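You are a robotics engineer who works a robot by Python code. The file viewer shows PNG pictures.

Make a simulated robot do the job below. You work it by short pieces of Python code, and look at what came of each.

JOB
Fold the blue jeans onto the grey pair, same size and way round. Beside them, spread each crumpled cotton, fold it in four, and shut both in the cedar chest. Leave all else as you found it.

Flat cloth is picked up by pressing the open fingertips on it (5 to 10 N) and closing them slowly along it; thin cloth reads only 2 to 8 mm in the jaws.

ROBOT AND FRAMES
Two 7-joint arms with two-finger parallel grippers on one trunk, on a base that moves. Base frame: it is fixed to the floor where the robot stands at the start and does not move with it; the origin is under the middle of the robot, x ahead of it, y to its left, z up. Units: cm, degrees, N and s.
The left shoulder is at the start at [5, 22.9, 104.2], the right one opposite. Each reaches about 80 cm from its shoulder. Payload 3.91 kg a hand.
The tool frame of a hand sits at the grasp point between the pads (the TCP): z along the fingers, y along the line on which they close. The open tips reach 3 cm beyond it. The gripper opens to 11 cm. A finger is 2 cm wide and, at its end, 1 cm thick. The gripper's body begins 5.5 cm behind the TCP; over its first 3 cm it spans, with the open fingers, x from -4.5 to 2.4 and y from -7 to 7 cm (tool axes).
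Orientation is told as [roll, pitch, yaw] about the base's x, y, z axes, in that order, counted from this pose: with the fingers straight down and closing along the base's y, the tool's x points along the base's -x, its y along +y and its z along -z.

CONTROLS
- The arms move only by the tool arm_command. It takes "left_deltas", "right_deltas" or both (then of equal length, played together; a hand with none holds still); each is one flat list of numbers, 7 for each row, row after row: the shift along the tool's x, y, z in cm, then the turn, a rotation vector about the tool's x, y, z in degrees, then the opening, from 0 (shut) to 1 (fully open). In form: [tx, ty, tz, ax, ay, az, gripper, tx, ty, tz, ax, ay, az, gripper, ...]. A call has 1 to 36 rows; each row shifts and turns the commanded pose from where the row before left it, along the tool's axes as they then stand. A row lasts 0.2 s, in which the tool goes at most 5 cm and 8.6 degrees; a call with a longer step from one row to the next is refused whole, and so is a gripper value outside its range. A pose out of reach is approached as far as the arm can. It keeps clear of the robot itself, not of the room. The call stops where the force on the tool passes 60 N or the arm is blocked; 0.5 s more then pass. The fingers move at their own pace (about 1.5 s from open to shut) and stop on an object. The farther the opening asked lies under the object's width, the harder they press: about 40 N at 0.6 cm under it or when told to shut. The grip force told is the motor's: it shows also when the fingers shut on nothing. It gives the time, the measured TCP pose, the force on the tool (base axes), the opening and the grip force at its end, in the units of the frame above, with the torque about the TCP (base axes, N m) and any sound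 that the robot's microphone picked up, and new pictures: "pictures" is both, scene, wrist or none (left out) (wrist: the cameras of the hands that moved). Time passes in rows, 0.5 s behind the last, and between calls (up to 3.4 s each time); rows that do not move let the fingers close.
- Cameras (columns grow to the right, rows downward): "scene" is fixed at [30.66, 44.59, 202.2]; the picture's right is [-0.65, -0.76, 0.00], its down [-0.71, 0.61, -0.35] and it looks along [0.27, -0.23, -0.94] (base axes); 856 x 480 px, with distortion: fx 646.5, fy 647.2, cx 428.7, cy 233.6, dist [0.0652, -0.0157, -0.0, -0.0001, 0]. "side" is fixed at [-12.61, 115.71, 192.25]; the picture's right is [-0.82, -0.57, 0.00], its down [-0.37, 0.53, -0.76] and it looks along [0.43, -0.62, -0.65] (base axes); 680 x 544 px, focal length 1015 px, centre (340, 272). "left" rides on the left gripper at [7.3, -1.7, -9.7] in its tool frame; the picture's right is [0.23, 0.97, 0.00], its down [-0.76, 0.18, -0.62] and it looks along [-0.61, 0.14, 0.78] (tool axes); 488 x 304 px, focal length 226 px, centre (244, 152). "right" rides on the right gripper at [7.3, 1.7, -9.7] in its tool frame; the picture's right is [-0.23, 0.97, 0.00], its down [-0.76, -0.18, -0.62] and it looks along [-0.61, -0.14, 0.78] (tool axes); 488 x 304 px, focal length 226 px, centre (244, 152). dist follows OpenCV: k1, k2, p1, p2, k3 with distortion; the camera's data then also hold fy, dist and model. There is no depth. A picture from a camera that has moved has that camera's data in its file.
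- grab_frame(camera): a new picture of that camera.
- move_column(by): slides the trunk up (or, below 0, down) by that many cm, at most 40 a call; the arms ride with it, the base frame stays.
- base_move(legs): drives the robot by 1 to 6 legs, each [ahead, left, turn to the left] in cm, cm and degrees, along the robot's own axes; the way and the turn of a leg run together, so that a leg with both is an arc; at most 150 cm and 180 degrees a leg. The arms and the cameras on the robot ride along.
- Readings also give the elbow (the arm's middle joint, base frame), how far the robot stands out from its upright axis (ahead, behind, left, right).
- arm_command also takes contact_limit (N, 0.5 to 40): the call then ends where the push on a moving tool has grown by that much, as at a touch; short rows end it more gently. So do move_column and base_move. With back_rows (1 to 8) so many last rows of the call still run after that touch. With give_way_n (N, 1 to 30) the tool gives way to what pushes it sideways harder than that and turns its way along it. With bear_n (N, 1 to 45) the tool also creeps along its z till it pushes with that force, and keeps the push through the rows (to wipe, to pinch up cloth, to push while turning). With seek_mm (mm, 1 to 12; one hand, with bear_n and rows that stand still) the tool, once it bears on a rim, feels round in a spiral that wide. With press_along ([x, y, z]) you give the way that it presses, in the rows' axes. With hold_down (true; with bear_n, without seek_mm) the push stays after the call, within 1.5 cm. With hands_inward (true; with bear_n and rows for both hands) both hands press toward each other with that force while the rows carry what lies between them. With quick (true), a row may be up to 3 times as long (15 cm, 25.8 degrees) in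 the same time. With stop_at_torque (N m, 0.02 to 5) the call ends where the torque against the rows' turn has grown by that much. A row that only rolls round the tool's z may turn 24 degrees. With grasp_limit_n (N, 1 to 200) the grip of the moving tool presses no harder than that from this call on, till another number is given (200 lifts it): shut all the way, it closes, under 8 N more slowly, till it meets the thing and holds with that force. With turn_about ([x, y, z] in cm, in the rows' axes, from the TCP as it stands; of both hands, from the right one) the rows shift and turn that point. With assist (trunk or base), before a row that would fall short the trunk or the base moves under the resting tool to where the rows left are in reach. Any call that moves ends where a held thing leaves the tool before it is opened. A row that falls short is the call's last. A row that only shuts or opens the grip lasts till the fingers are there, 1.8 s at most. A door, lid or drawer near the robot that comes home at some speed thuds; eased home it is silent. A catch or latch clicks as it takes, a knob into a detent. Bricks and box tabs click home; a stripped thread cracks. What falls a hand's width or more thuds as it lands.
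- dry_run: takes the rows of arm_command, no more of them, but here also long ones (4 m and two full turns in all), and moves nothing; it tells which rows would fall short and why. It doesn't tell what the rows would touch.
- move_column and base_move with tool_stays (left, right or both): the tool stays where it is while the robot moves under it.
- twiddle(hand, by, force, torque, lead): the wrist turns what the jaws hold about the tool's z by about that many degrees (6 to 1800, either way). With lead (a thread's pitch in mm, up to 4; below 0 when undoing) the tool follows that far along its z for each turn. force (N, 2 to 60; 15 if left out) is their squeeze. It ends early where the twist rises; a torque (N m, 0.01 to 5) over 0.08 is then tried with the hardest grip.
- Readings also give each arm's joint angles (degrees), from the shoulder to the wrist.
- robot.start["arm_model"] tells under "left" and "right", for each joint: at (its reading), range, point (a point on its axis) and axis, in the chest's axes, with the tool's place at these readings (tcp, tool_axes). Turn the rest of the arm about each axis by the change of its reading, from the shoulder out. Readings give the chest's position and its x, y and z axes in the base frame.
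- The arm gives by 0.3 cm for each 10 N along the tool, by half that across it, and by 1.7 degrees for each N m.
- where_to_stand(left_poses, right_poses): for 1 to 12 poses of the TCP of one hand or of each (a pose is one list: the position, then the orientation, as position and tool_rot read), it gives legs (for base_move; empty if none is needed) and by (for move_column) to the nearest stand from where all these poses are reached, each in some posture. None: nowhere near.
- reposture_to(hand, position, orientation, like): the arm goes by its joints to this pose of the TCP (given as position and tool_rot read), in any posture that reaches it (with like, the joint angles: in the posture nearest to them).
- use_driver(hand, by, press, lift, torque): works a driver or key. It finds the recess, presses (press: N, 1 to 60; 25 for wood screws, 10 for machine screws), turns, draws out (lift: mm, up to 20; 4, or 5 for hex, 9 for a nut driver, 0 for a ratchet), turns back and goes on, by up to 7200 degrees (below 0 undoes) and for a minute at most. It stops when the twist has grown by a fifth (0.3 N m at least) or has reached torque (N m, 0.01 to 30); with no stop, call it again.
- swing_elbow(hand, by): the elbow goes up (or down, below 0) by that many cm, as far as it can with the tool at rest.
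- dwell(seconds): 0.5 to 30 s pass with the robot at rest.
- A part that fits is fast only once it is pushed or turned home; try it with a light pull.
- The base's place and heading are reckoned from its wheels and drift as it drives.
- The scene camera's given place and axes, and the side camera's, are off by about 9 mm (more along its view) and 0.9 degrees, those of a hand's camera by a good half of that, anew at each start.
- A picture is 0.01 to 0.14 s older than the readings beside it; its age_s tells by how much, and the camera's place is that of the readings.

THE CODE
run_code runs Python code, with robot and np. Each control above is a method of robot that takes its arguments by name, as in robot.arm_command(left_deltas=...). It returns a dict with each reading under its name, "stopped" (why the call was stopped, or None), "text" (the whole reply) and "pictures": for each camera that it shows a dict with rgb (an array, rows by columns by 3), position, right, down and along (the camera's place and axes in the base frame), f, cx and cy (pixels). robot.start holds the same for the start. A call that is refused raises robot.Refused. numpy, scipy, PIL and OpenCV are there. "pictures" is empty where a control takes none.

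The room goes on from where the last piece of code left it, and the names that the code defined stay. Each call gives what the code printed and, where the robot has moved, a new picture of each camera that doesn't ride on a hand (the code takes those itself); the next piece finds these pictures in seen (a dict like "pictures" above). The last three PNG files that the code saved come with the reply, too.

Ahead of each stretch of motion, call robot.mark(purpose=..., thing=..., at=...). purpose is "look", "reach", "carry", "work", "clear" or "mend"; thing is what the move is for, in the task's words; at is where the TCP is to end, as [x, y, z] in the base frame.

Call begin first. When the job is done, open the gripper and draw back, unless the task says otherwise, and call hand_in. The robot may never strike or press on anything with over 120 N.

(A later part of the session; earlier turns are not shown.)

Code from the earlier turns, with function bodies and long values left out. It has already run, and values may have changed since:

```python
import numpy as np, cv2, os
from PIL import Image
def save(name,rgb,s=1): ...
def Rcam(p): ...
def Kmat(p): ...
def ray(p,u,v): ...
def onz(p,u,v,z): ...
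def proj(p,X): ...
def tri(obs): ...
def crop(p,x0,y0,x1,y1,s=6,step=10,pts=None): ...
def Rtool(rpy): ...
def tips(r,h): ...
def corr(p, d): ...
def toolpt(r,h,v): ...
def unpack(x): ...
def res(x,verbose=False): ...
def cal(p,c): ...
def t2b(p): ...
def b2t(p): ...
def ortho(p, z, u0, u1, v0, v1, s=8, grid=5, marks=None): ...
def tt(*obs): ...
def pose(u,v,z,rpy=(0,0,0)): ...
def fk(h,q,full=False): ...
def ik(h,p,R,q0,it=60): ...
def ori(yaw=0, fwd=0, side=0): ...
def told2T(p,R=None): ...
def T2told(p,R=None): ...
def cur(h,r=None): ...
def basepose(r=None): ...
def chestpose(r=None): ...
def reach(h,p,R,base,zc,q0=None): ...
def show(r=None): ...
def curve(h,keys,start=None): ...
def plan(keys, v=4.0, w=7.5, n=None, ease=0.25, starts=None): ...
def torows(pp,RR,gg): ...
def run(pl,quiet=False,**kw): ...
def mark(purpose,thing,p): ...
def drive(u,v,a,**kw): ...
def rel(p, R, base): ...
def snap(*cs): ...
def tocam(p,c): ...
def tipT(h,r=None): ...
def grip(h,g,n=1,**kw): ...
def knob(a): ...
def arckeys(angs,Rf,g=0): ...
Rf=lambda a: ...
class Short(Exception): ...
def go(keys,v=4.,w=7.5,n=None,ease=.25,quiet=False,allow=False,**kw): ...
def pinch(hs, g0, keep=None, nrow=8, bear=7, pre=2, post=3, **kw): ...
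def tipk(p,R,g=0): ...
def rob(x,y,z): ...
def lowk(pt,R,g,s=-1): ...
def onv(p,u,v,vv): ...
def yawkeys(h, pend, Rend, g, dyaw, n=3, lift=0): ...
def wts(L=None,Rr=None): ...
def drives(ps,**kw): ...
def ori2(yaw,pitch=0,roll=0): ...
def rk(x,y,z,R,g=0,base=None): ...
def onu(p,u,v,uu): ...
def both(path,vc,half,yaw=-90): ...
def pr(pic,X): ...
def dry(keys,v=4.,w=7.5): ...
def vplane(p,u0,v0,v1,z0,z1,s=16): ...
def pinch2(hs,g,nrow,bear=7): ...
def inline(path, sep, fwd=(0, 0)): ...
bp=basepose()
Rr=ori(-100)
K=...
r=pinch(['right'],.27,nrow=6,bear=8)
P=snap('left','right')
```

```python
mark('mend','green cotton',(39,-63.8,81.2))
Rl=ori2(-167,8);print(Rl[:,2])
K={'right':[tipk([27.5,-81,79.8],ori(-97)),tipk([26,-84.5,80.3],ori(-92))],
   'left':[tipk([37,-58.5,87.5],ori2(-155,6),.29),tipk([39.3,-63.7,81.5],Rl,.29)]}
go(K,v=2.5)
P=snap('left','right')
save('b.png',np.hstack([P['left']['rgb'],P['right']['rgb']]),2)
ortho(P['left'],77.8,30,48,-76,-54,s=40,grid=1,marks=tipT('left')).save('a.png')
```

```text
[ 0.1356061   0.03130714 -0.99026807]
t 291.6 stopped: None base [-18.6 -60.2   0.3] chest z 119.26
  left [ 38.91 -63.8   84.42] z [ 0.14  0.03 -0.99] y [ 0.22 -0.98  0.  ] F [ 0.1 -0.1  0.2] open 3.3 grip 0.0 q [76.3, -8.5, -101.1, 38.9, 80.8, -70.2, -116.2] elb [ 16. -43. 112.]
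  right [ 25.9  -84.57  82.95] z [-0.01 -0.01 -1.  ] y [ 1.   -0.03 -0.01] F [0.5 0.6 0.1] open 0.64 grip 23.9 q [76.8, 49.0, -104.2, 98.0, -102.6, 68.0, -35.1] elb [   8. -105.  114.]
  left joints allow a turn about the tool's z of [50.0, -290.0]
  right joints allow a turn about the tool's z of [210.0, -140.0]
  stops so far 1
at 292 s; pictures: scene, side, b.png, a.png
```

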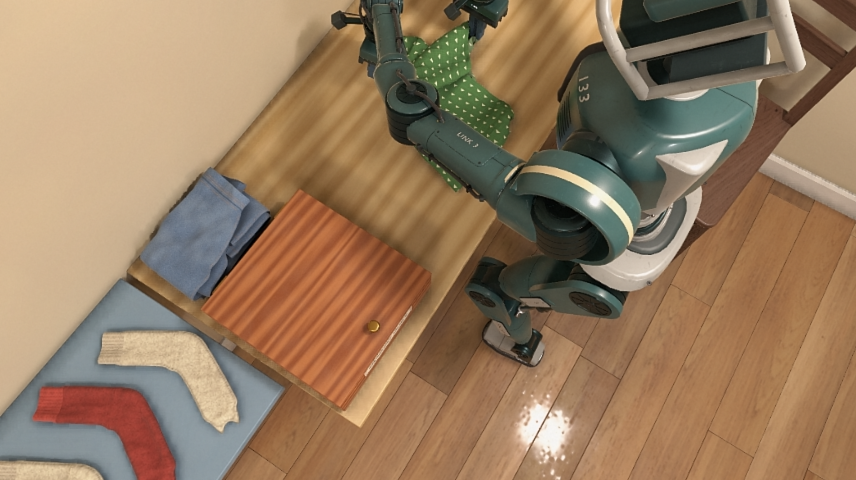

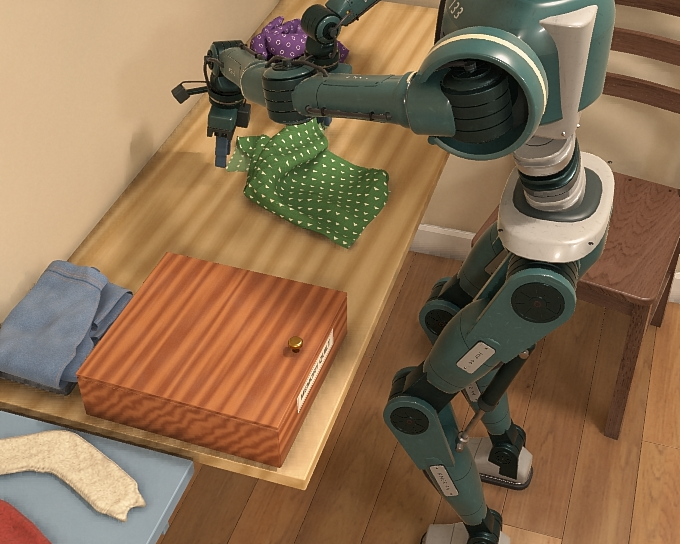

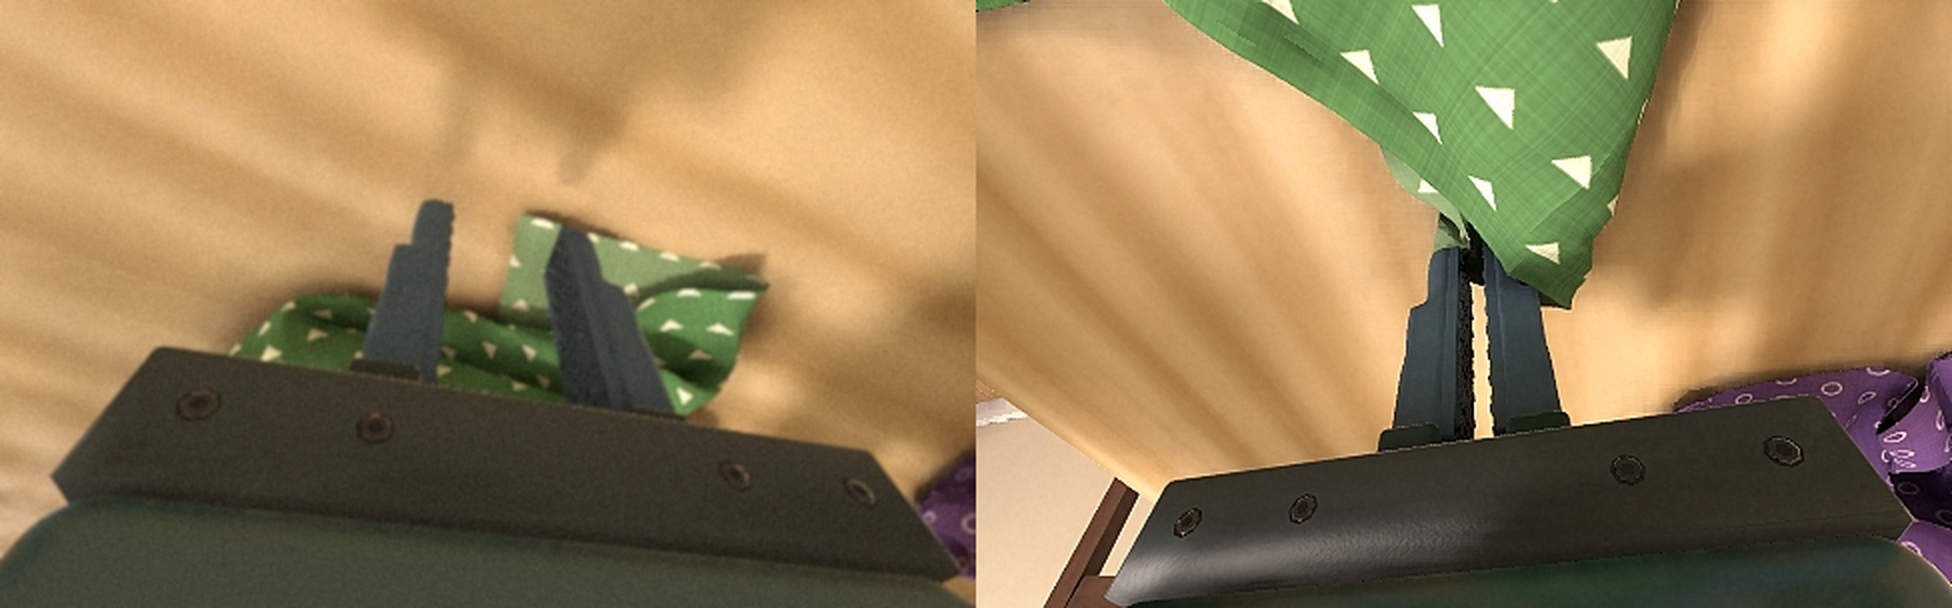

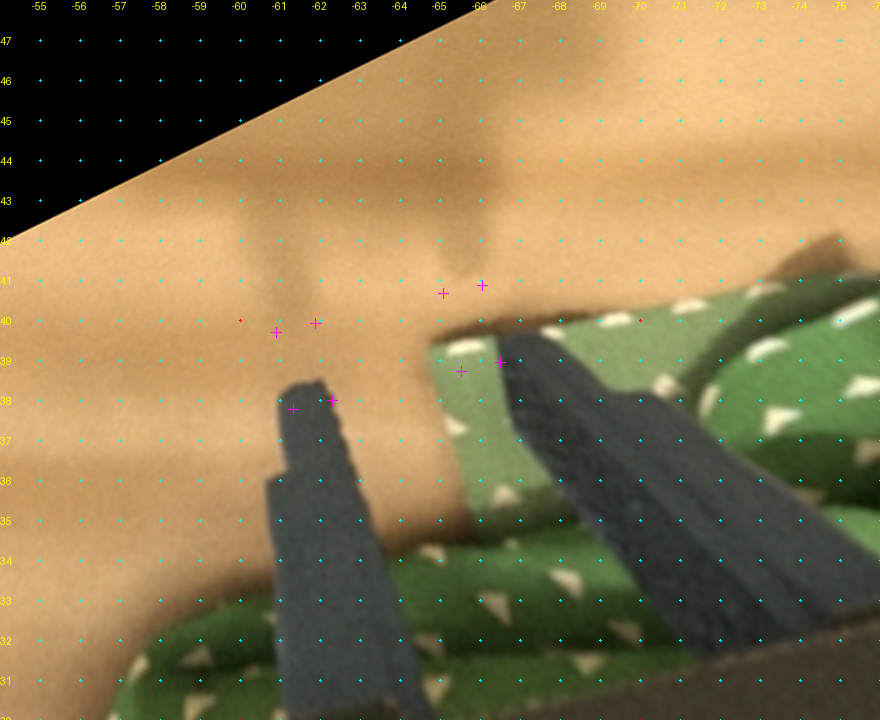

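```python
Rl=ori2(-170,10)
go({'left':[tipk([39.0,-66.6,80.3],Rl,.29),tipk([39.0,-67.45,78.6],Rl,.29)]},v=1.8,ease=.3)
r=pinch(['left'],.29,nrow=7,bear=8)
if r['stopped']: grip(['left'],0.,n=2)
P=snap('left','right')
save('b.png',np.hstack([P['left']['rgb'],P['right']['rgb']]),2)
```

```text
t 292.8 stopped: None base [-18.6 -60.2   0.3] chest z 119.26
  left [ 38.47 -67.54  81.55] z [ 0.17  0.03 -0.99] y [ 0.18 -0.98 -0.  ] F [ 0.1 -0.1  0.2] open 3.3 grip 0.1 q [71.1, -19.9, -101.2, 21.9, 78.8, -66.5, -123.2] elb [ 13. -49. 110.]
  right [ 25.91 -84.55  82.96] z [-0.01 -0.   -1.  ] y [ 1.   -0.03 -0.01] F [0.4 0.6 0.1] open 0.64 grip 23.5 q [76.8, 49.0, -104.2, 98.0, -102.6, 68.1, -35.0] elb [   8. -105.  114.]
  left joints allow a turn about the tool's z of [50.0, -290.0]
  stops so far 1
t 301.4 stopped: None base [-18.6 -60.2   0.3] chest z 119.23
  left [ 38.72 -67.6   81.07] z [ 0.17  0.03 -0.99] y [ 0.18 -0.98  0.  ] F [-0.2  0.1  8.5] open 0.8 grip 18.0 q [69.7, -23.5, -100.0, 13.9, 78.8, -65.3, -127.8] elb [ 12. -51. 109.]
  right [ 25.86 -84.55  83.  ] z [-0.01 -0.   -1.  ] y [ 1.   -0.03 -0.01] F [0.6 0.2 0.3] open 0.64 grip 24.0 q [76.8, 49.0, -104.2, 98.0, -102.6, 68.1, -35.0] elb [   8. -105.  114.]
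  left_mean force [-0.07, -0.03, 7.82]
  right_mean force [0.34, 0.67, 0.3]
  left joints allow a turn about the tool's z of [40.0, -300.0]
  stops so far 1
at 301 s; pictures: scene, side, b.png
```

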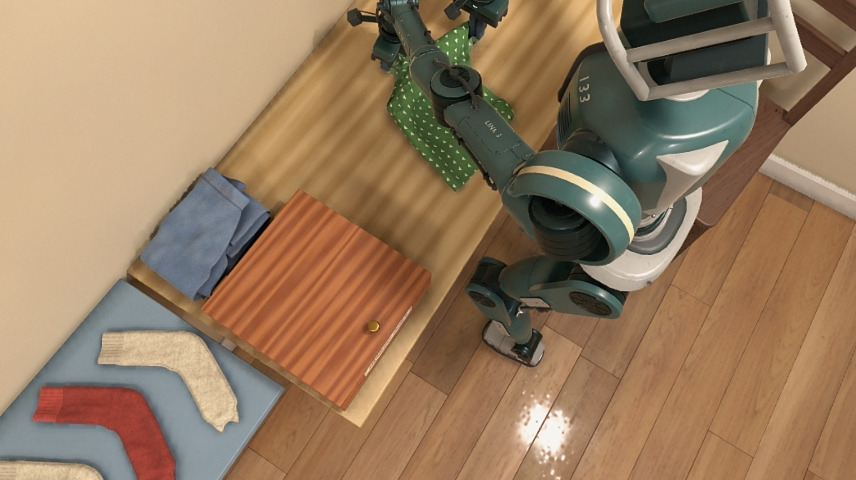

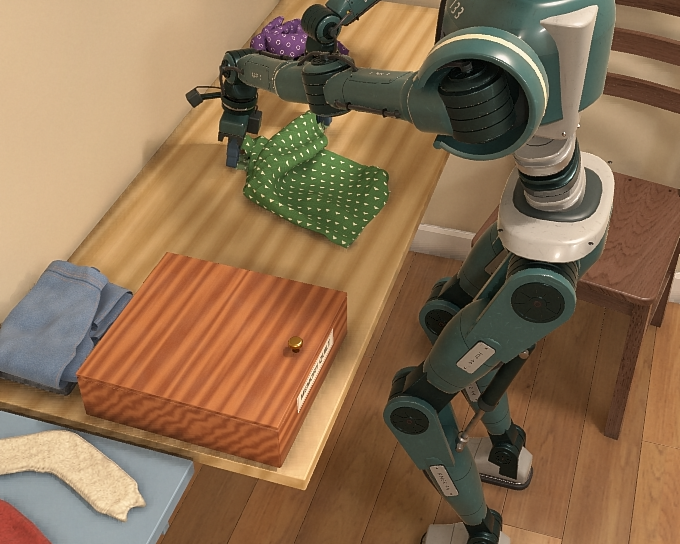

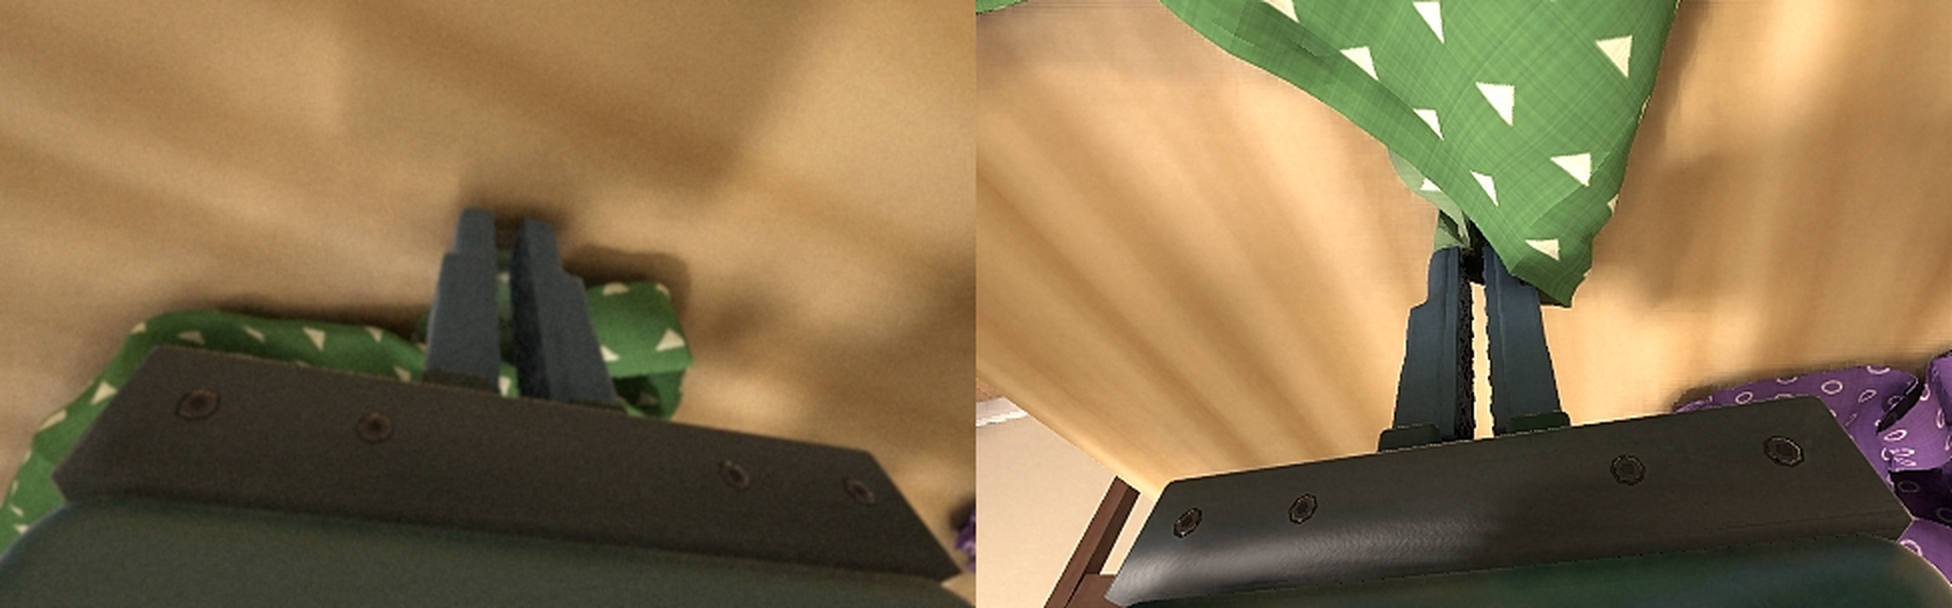

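```python
mark('mend','green cotton',(27,-41,131))
K={'left':[tipk([38,-65,84],ori2(-163,10)),tipk([34,-56,97],ori(-130,12)),tipk([30,-47,113],ori(-100,18)),tipk([28,-41.5,129.5],ori(-90,28))],
   'right':[tipk([26.5,-83.5,84.5],ori(-91,2)),tipk([28,-81.5,97],ori(-90,10)),tipk([28,-80,113],ori(-90,18)),tipk([28,-79,129.5],ori(-90,28))]}
go(K,v=3.2,ease=.25)
P=snap('left','right','scene','side')
save('b.png',np.hstack([P['left']['rgb'],P['right']['rgb']]),2)
crop(P['side'],120,0,440,260,s=4,step=40).save('a.png')
```

```text
t 303.9 stopped: stopped in row 11 (left hand): the held thing left the tool; the commanded pose is now the measured one base [-18.6 -60.2   0.3] chest z 119.19
  left [ 33.11 -55.68  99.94] z [ 0.21 -0.   -0.98] y [ 0.75 -0.64  0.16] F [ 0.3 -0.2  0.1] open 0.0 grip 31.4 q [91.0, 20.3, -92.6, 88.7, 79.6, -83.3, -60.6] elb [ 16. -28. 120.]
  right [ 27.34 -81.48 100.23] z [ 0.18 -0.   -0.98] y [ 0.98 -0.    0.18] F [0.4 0.4 0.2] open 0.64 grip 23.9 q [94.6, 52.1, -96.2, 112.0, -97.3, 81.7, -28.9] elb [   7. -106.  121.]
  left joints allow a turn about the tool's z of [110.0, -250.0]
  right joints allow a turn about the tool's z of [200.0, -140.0]
  stops so far 1
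  stopped in row 11 (left hand) the held thing left the tool; the commanded pose is now the measured one
Traceback (most recent call last):
  File "code99", line 4, in <module>
    go(K,v=3.2,ease=.25)
    ~~^^^^^^^^^^^^^^^^^^
  File "code18", line 11, in go
    if 'out of reach' in r['text'] or (r['stopped'] and 'contact_limit' not in kw): raise Short(r['text'])
                                                                                    ^^^^^^^^^^^^^^^^^^^^^^
Short: clock: 303.9
left_position: [90.47, 3.01, 99.94]
left_tool_rot: [9.5, 7.7, -112.2]
left_contact_force: [0.3, -0.1, 0.1]
left_torque: [0.03, 0.04, 0.01]
left_opening: 0.0
left_gripper_force: 31.4
left_joint angles: [91.0, 20.3, -92.6, 88.7, 79.6, -83.3, -60.6]
left_elbow: [66.39, 24.01, 119.6]
right_position: [92.46, -23.54, 100.23]
right_tool_rot: [10.2, -0.2, -73.4]
right_contact_force: [0.3, 0.5, 0.2]
right_torque: [-0.04, 0.04, 0.0]
right_opening: 0.64
right_gripper_force: 23.9
right_joint angles: [94.6, 52.1, -96.2, 112.0, -97.3, 81.7, -28.9]
right_elbow: [80.49, -53.23, 120.62]
left joints allow a turn about the tool's z of: [110.0, -250.0]
right joints allow a turn about the tool's z of: [200.0, -140.0]
trunk travel left (down, up): [-41.2, 9.1]
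robot x, y, heading: [42.55, -16.83, 17.0]
stands out: [56.0, 30.0, 38.0, 52.0]
chest position: [42.44, -16.58, 119.19]
chest axes: [[0.9557, 0.2943, 0.0005], [-0.2943, 0.9557, -0.0006], [-0.0006, 0.0004, 1.0]]
stops so far: 1
stopped in row 11 (left hand): the held thing left the tool; the commanded pose is now the measured one
at 304 s; pictures: scene, side
```

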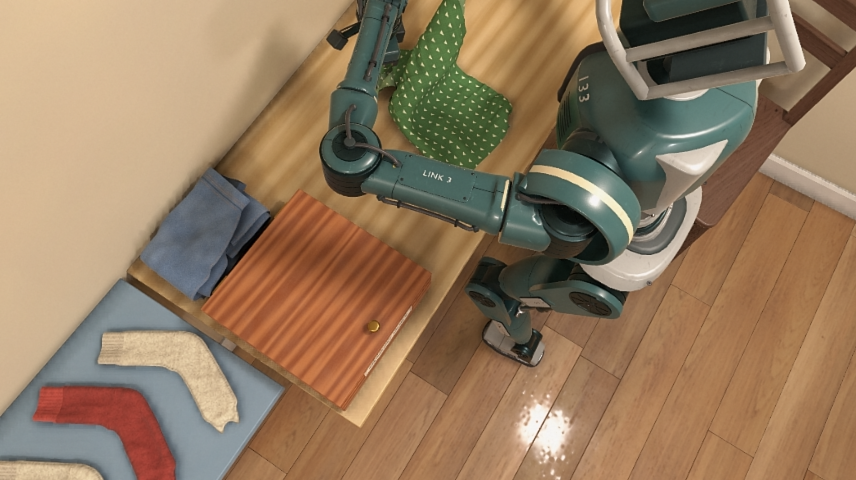

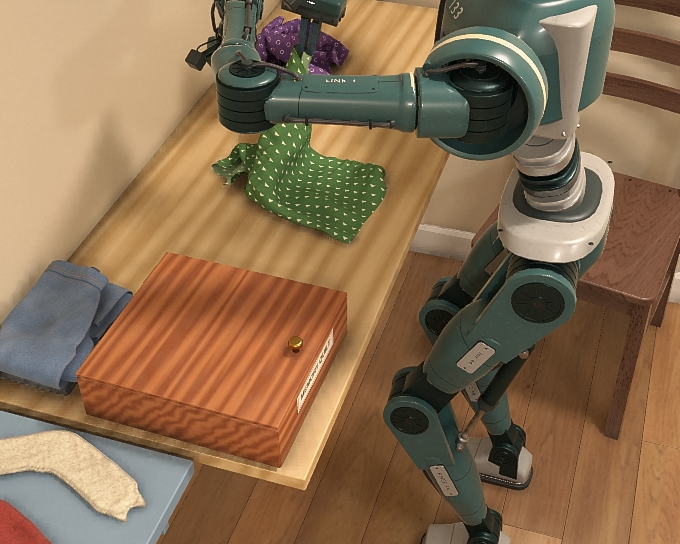

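```python
P=snap('left','right','scene','side')
save('b.png',np.hstack([P['left']['rgb'],P['right']['rgb']]),2)
crop(P['side'],200,120,400,250,s=6,step=20).save('a.png')
a=ortho(P['left'],77.8,0,50,-86,-46,s=18,grid=2);b=ortho(P['scene'],77.8,0,50,-86,-46,s=18,grid=2)
Image.fromarray(np.hstack([np.array(a),np.array(b)])).save('c.png')
```

```text
at 304 s; pictures: b.png, a.png, c.png
```

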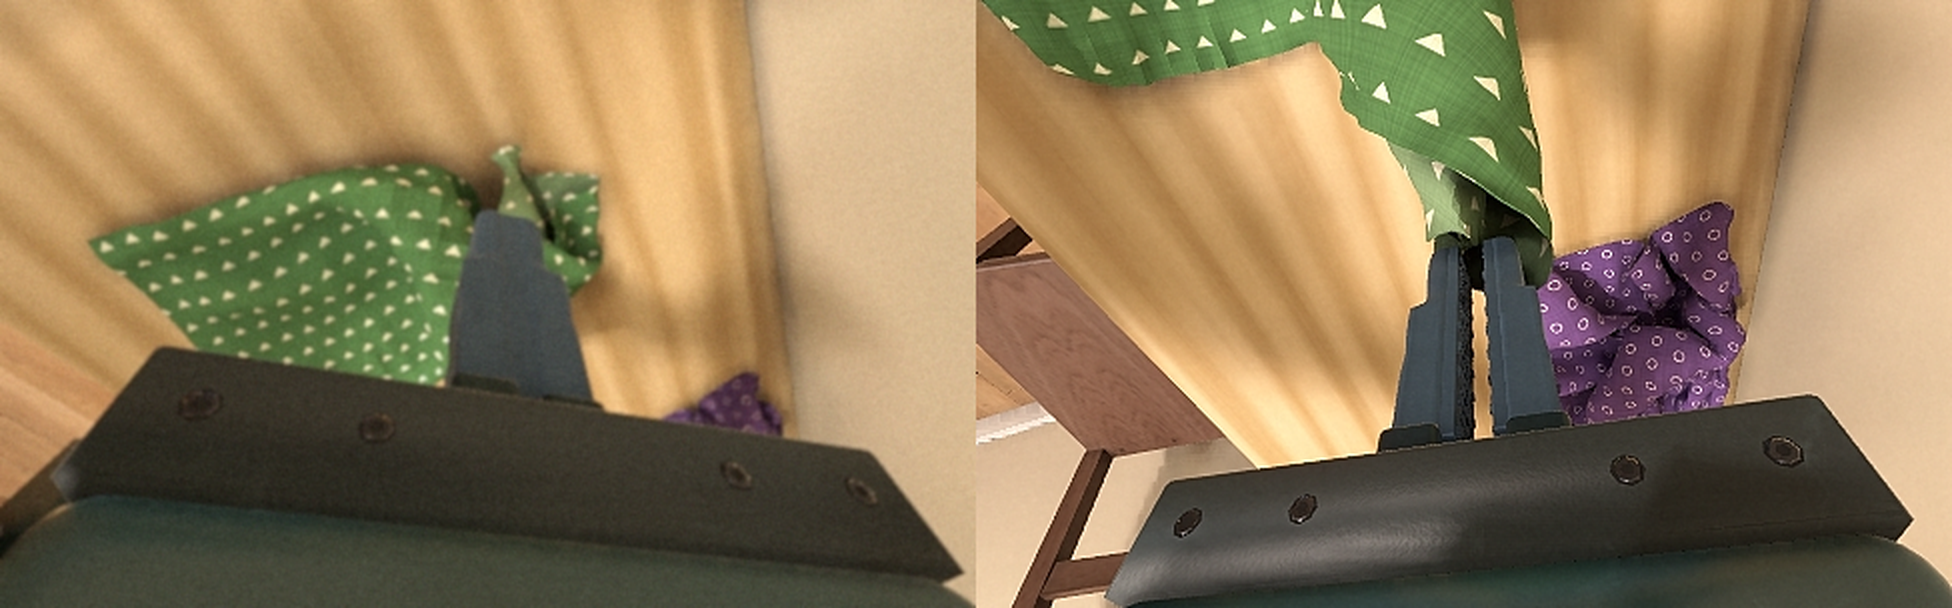

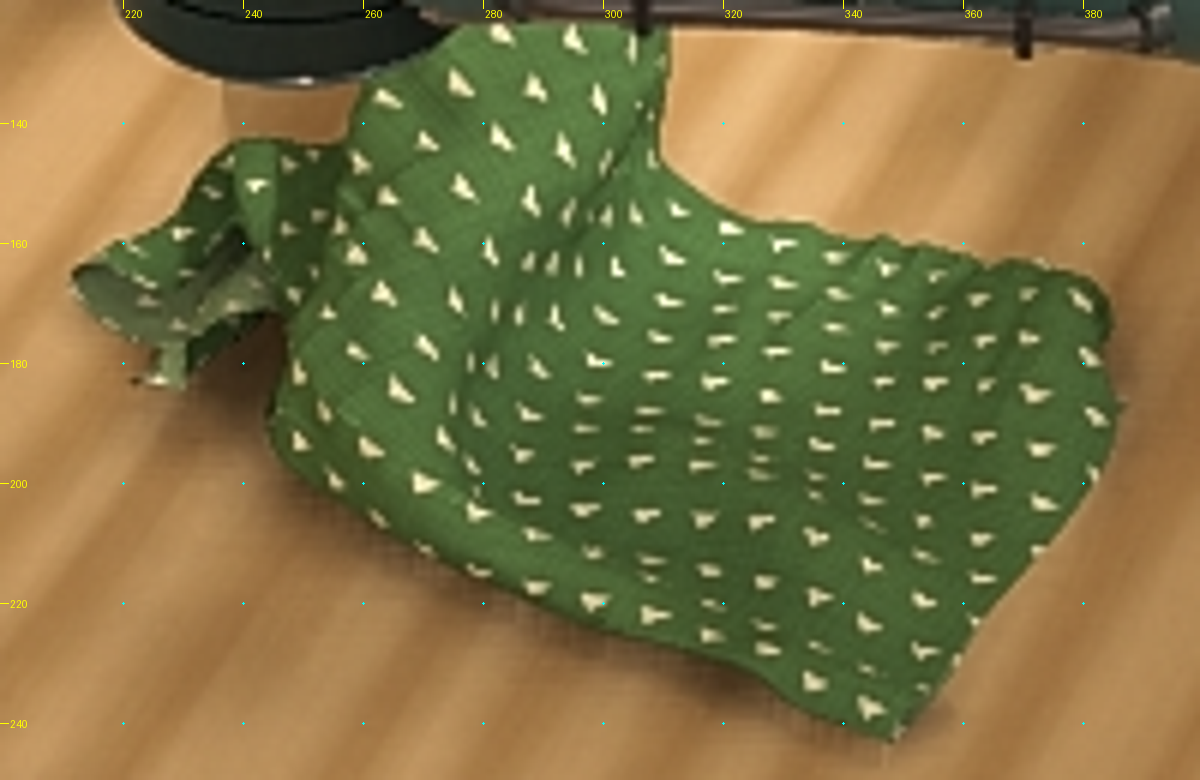

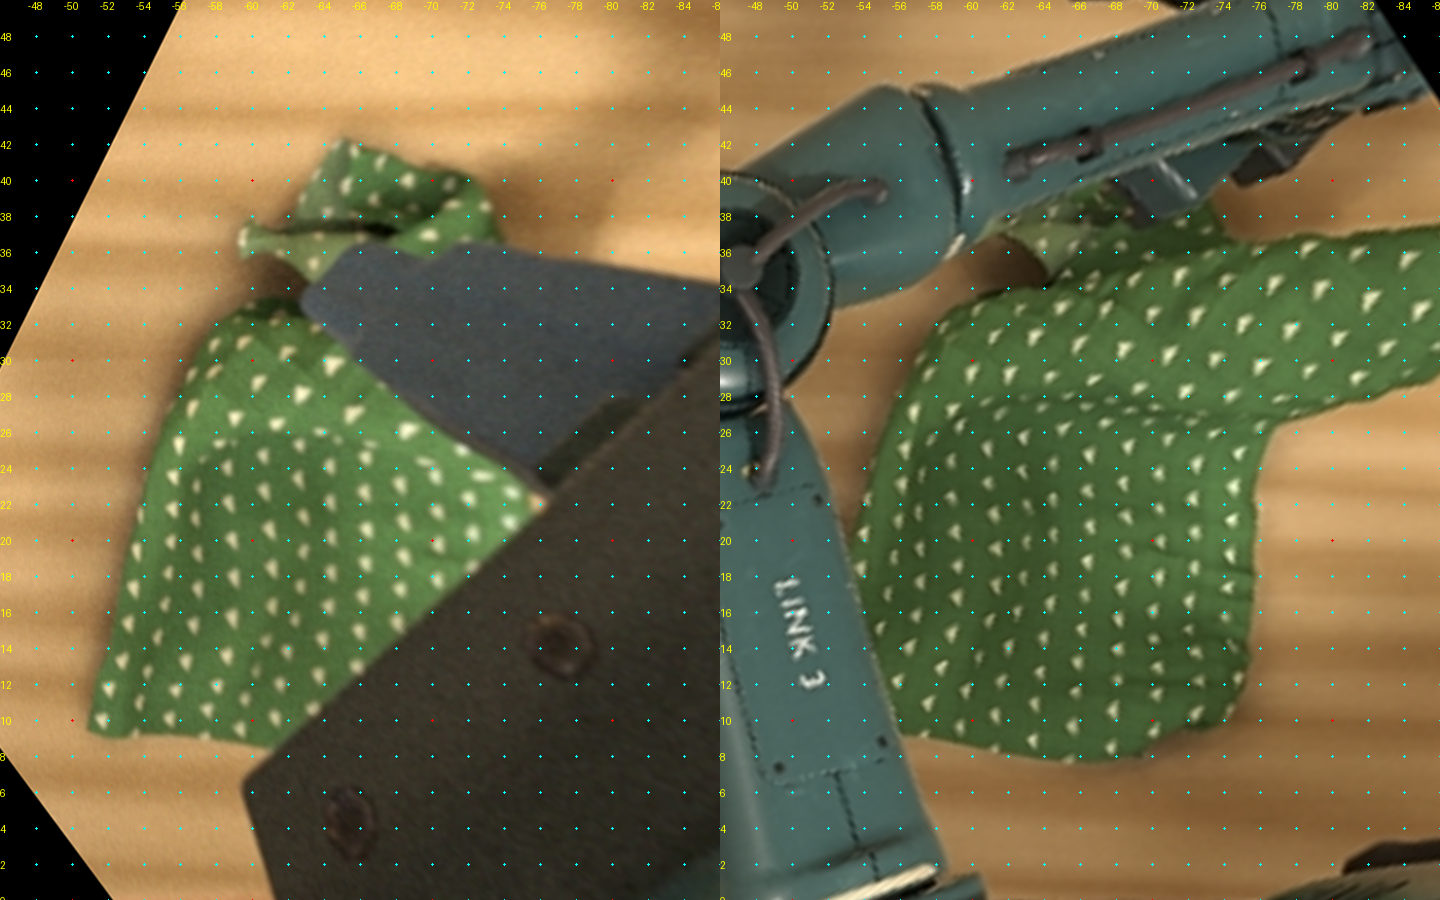

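```python
crop(P['left'],225,60,315,130,s=11).save('a.png')
crop(P['side'],205,135,265,195,s=14).save('b.png')
print(tt((P['left'],252,74.5),(P['side'],225.5,183)))
print(tt((P['left'],255,95),(P['side'],238,168)))
print(tt((P['left'],299,87),(P['side'],212,165)))
```

```text
(array([ 36.5, -58.8,  79.8]), [0.0, 0.0])
(array([ 35.2, -60.9,  82. ]), [0.47, 0.47])
(array([ 41.8, -64.1,  79.3]), [0.16, 0.16])
at 304 s; pictures: a.png, b.png
```

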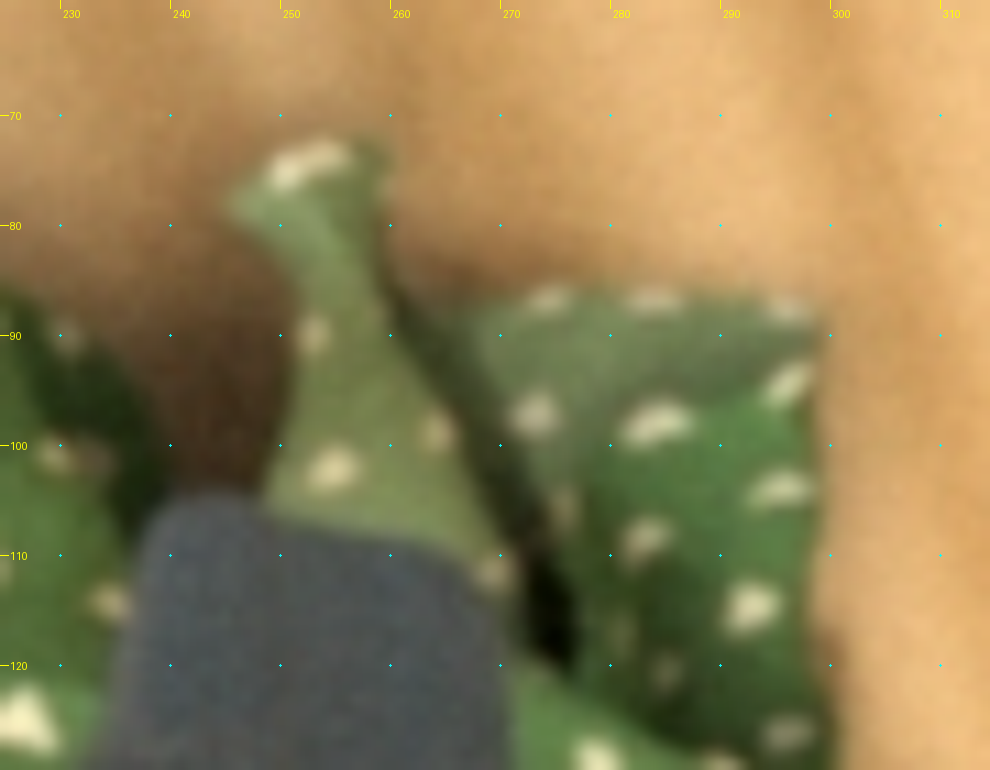

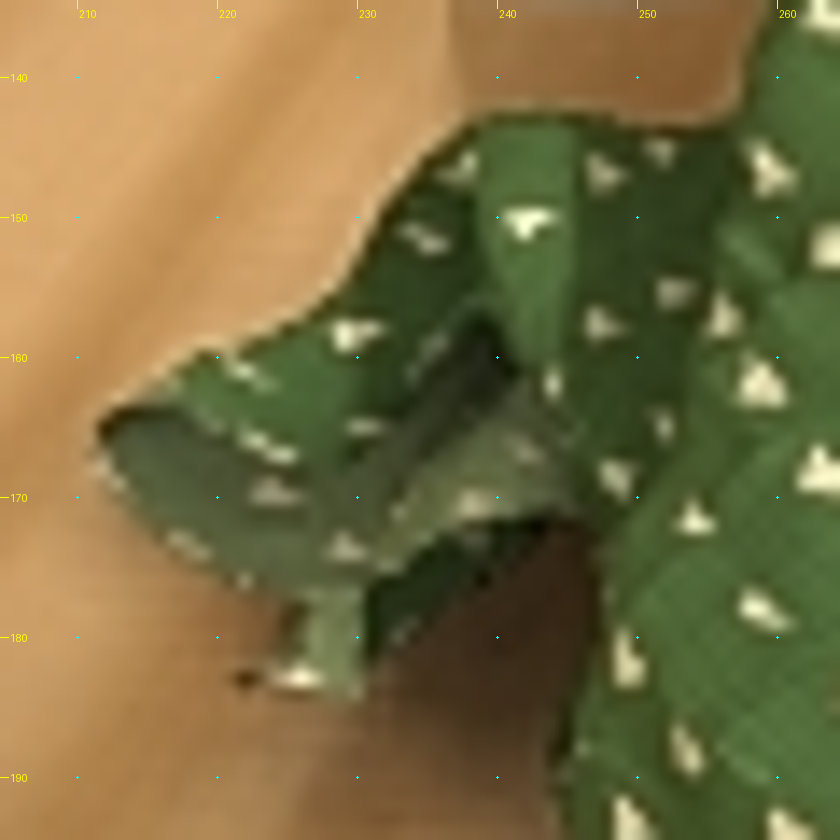

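```python
mark('mend','green cotton',(36.5,-60.3,81.4))
Rl=ori(-92)
go({'left':[tipk([35.5,-58,90],ori(-110,5),.25),tipk([36.5,-60.3,83.5],Rl,.33)]},v=3)
P=snap('left')
save('a.png',P['left']['rgb'],3)
ortho(P['left'],79.8,28,46,-70,-52,s=40,grid=1,marks=tipT('left')).save('b.png')
```

```text
t 306.4 stopped: None base [-18.6 -60.2   0.3] chest z 119.2
  left [ 36.49 -60.34  86.39] z [ 0.  0. -1.] y [ 1.   -0.04  0.  ] F [0.3 0.  0.2] open 3.58 grip 0.1 q [75.6, 1.5, -92.2, 51.6, 80.2, -79.0, -41.2] elb [ 16. -38. 111.]
  right [ 27.37 -81.51 100.21] z [ 0.18 -0.   -0.98] y [0.98 0.   0.18] F [0.5 0.2 0. ] open 0.64 grip 24.3 q [94.6, 52.0, -96.2, 112.0, -97.3, 81.7, -28.9] elb [   7. -106.  121.]
  left joints allow a turn about the tool's z of [130.0, -210.0]
  stops so far 1
at 306 s; pictures: scene, side, a.png, b.png
```

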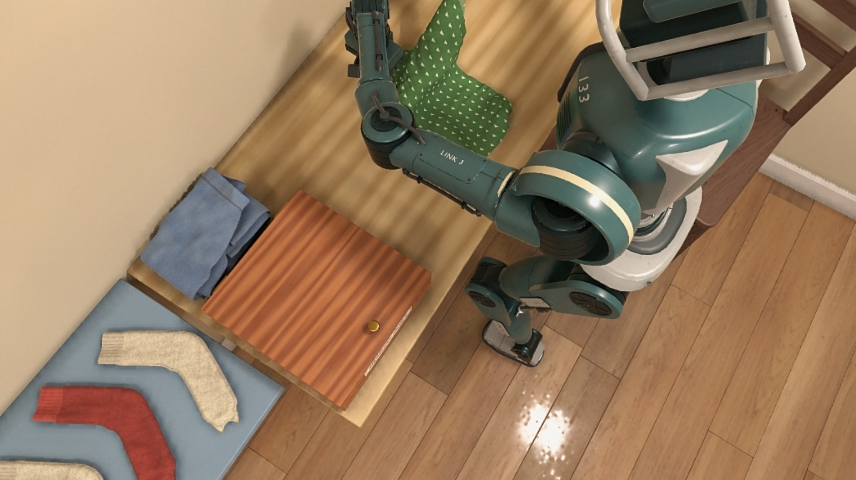

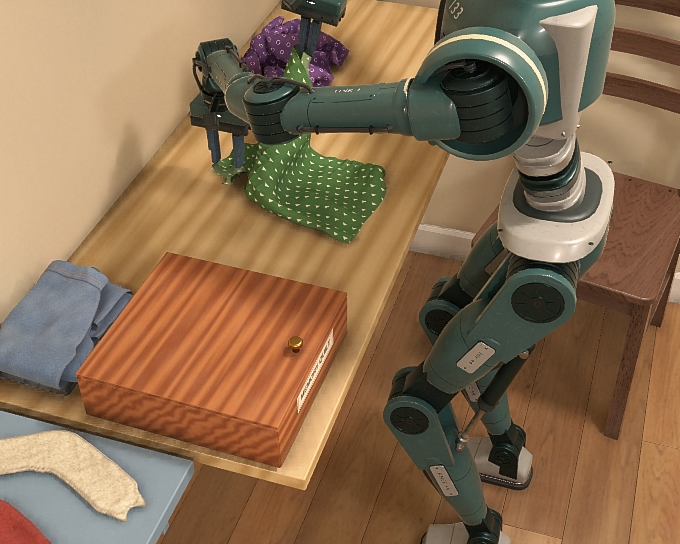

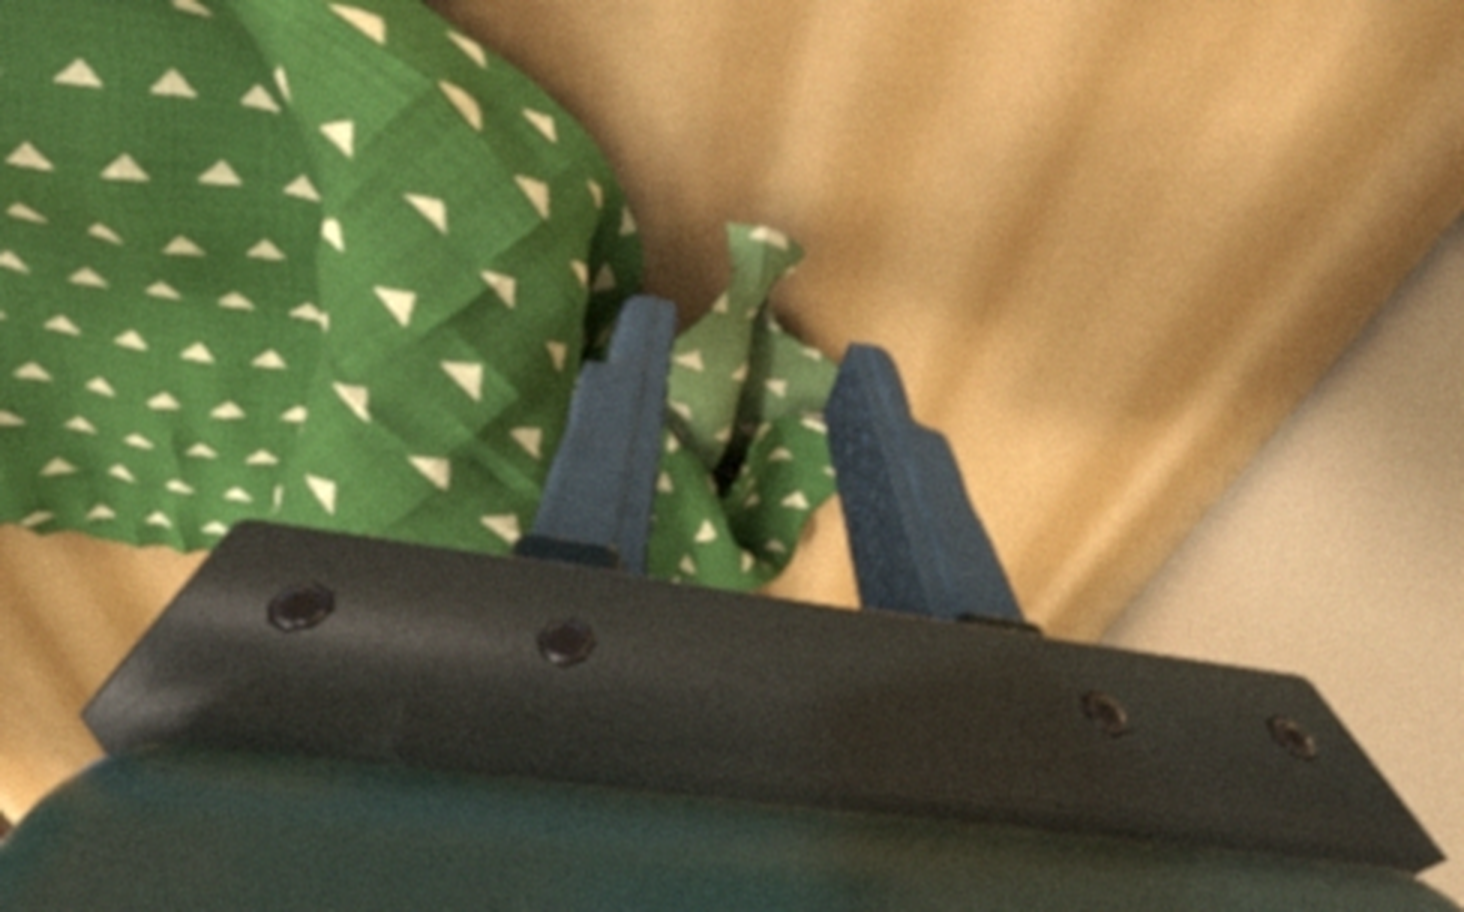

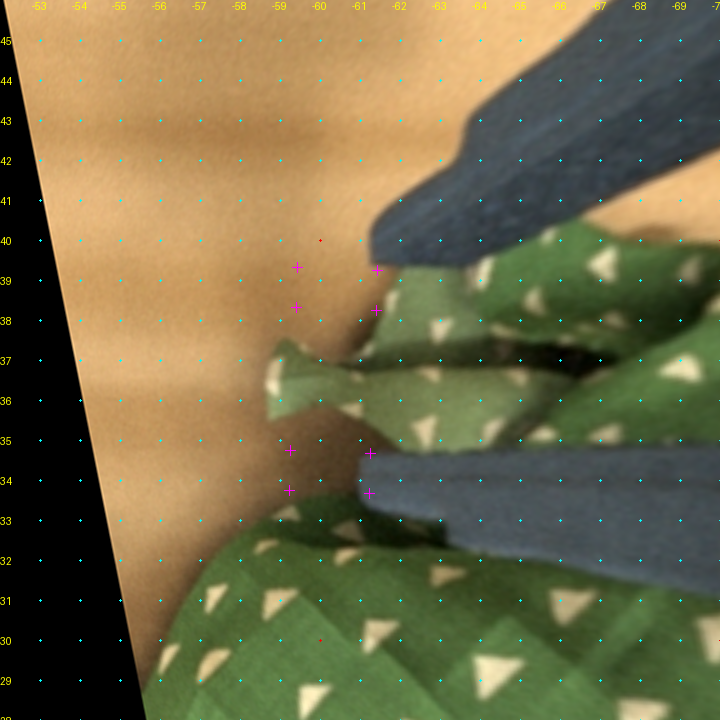

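```python
go({'left':[tipk([36.5,-60.3,80.5],Rl,.33),tipk([36.55,-60.7,78.4],Rl,.33)]},v=1.8,ease=.3)
grip(['left'],0.,n=2)
P=snap('left')
save('a.png',P['left']['rgb'],3)
```

```text
t 307.6 stopped: None base [-18.6 -60.2   0.3] chest z 119.21
  left [ 36.55 -60.68  81.44] z [ 0.  0. -1.] y [ 1.   -0.04  0.  ] F [ 0.1 -0.   0.3] open 3.58 grip 0.0 q [71.4, -2.7, -95.1, 42.6, 80.2, -73.7, -45.0] elb [ 15. -40. 109.]
  right [ 27.38 -81.52 100.2 ] z [ 0.18 -0.   -0.98] y [0.98 0.   0.18] F [0.5 0.4 0.2] open 0.64 grip 23.8 q [94.6, 52.0, -96.2, 112.0, -97.3, 81.7, -28.9] elb [   7. -106.  121.]
  left joints allow a turn about the tool's z of [120.0, -220.0]
  stops so far 1
t 308.8 stopped: None base [-18.6 -60.2   0.3] chest z 119.21
  left [ 36.56 -60.69  81.46] z [ 0.  0. -1.] y [ 1.   -0.03  0.  ] F [ 0.2 -0.2  0. ] open 0.18 grip 39.5 q [71.4, -2.7, -95.1, 42.6, 80.1, -73.7, -44.7] elb [ 15. -40. 109.]
  right [ 27.38 -81.52 100.2 ] z [ 0.18 -0.   -0.98] y [0.98 0.   0.18] F [0.4 0.4 0.1] open 0.64 grip 24.4 q [94.6, 52.0, -96.2, 112.0, -97.3, 81.7, -28.9] elb [   7. -106.  121.]
  left_mean force [0.22, -0.04, 0.17]
  right_mean force [0.29, 0.45, 0.2]
  left joints allow a turn about the tool's z of [120.0, -220.0]
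  stops so far 1
at 309 s; pictures: scene, side, a.png
```

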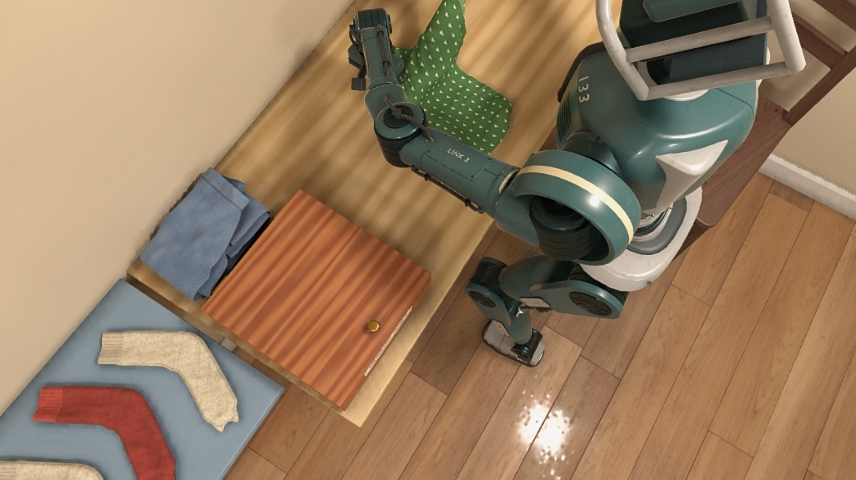

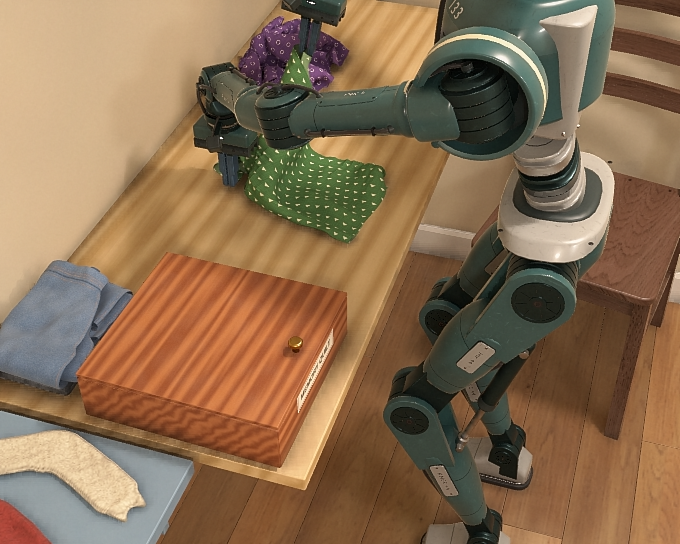

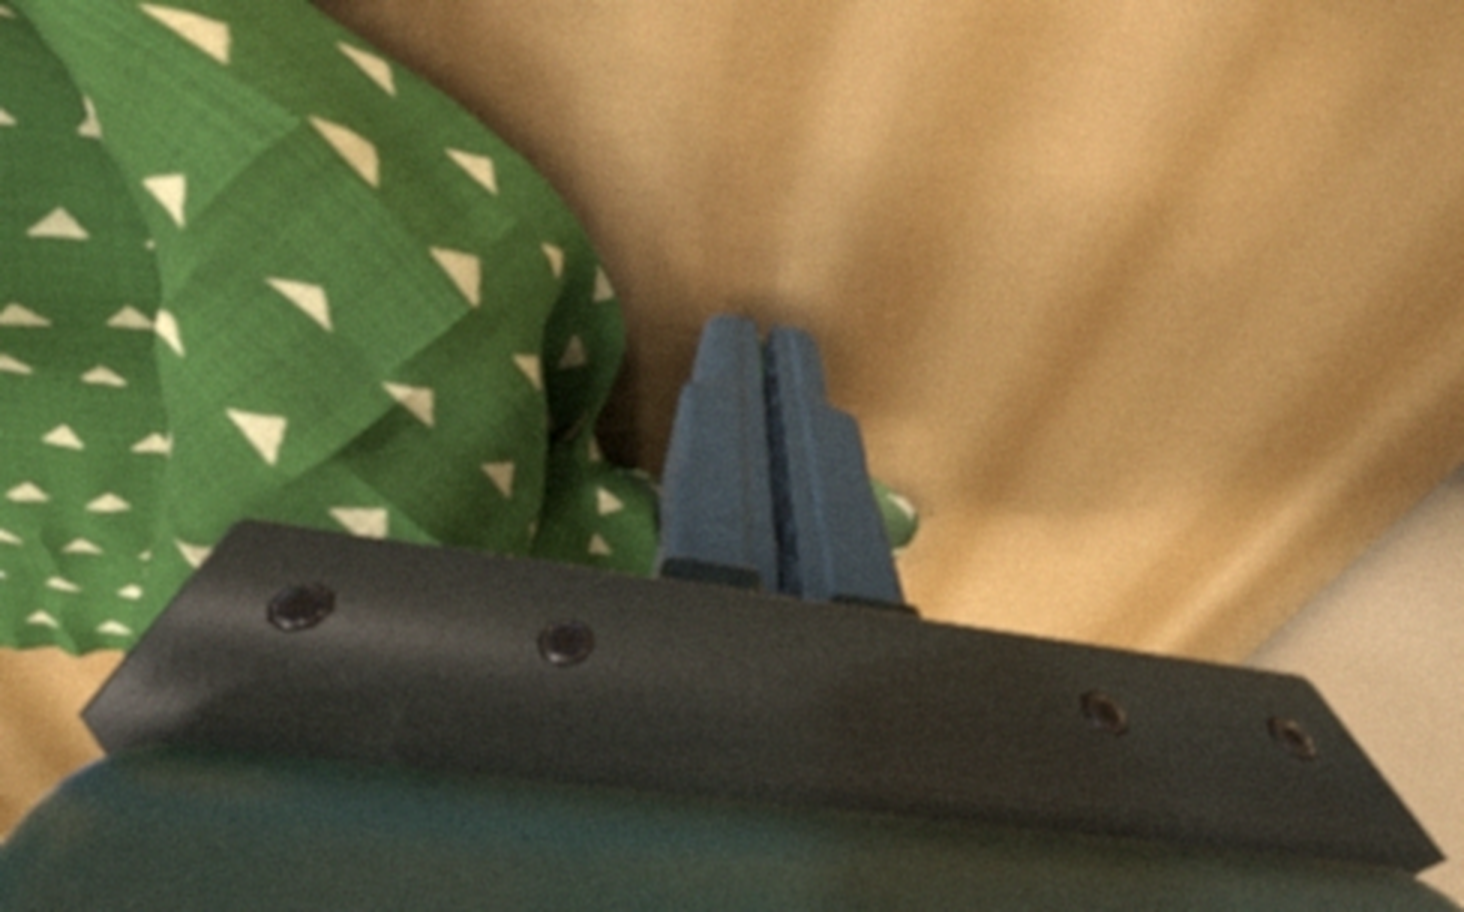

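```python
mark('mend','green cotton',(27,-41,131))
K={'left':[tipk([35.5,-58.5,86],ori(-91,4)),tipk([33,-53,99],ori(-90,12)),tipk([30,-46,114],ori(-90,19)),tipk([28,-41,130.5],ori(-90,28))],
   'right':[tipk([28,-81.3,99],ori(-90,11)),tipk([28,-81,104],ori(-90,14)),tipk([28,-80.3,115],ori(-90,19)),tipk([28,-79.5,130.5],ori(-90,28))]}
go(K,v=3.0,ease=.25)
P=snap('left','right','scene','side')
save('b.png',np.hstack([P['left']['rgb'],P['right']['rgb']]),2)
crop(P['side'],120,0,440,260,s=4,step=40).save('a.png')
```

```text
t 314.5 stopped: None base [-18.6 -60.2   0.3] chest z 119.21
  left [ 26.6  -41.01 133.12] z [ 0.47  0.   -0.88] y [ 0.88 -0.    0.47] F [ 0.2 -0.7 -0.1] open 0.18 grip 40.4 q [128.8, 41.8, -82.3, 95.5, 99.7, -104.0, -35.1] elb [  5. -18. 135.]
  right [ 26.47 -79.5  133.16] z [ 0.47 -0.   -0.88] y [0.88 0.   0.47] F [0.2 0.5 0.1] open 0.64 grip 23.6 q [129.3, 42.1, -82.5, 96.3, -80.1, 104.1, -33.7] elb [   5. -102.  135.]
  left joints allow a turn about the tool's z of [130.0, -210.0]
  right joints allow a turn about the tool's z of [210.0, -130.0]
  stops so far 1
at 315 s; pictures: scene, side, b.png, a.png
```

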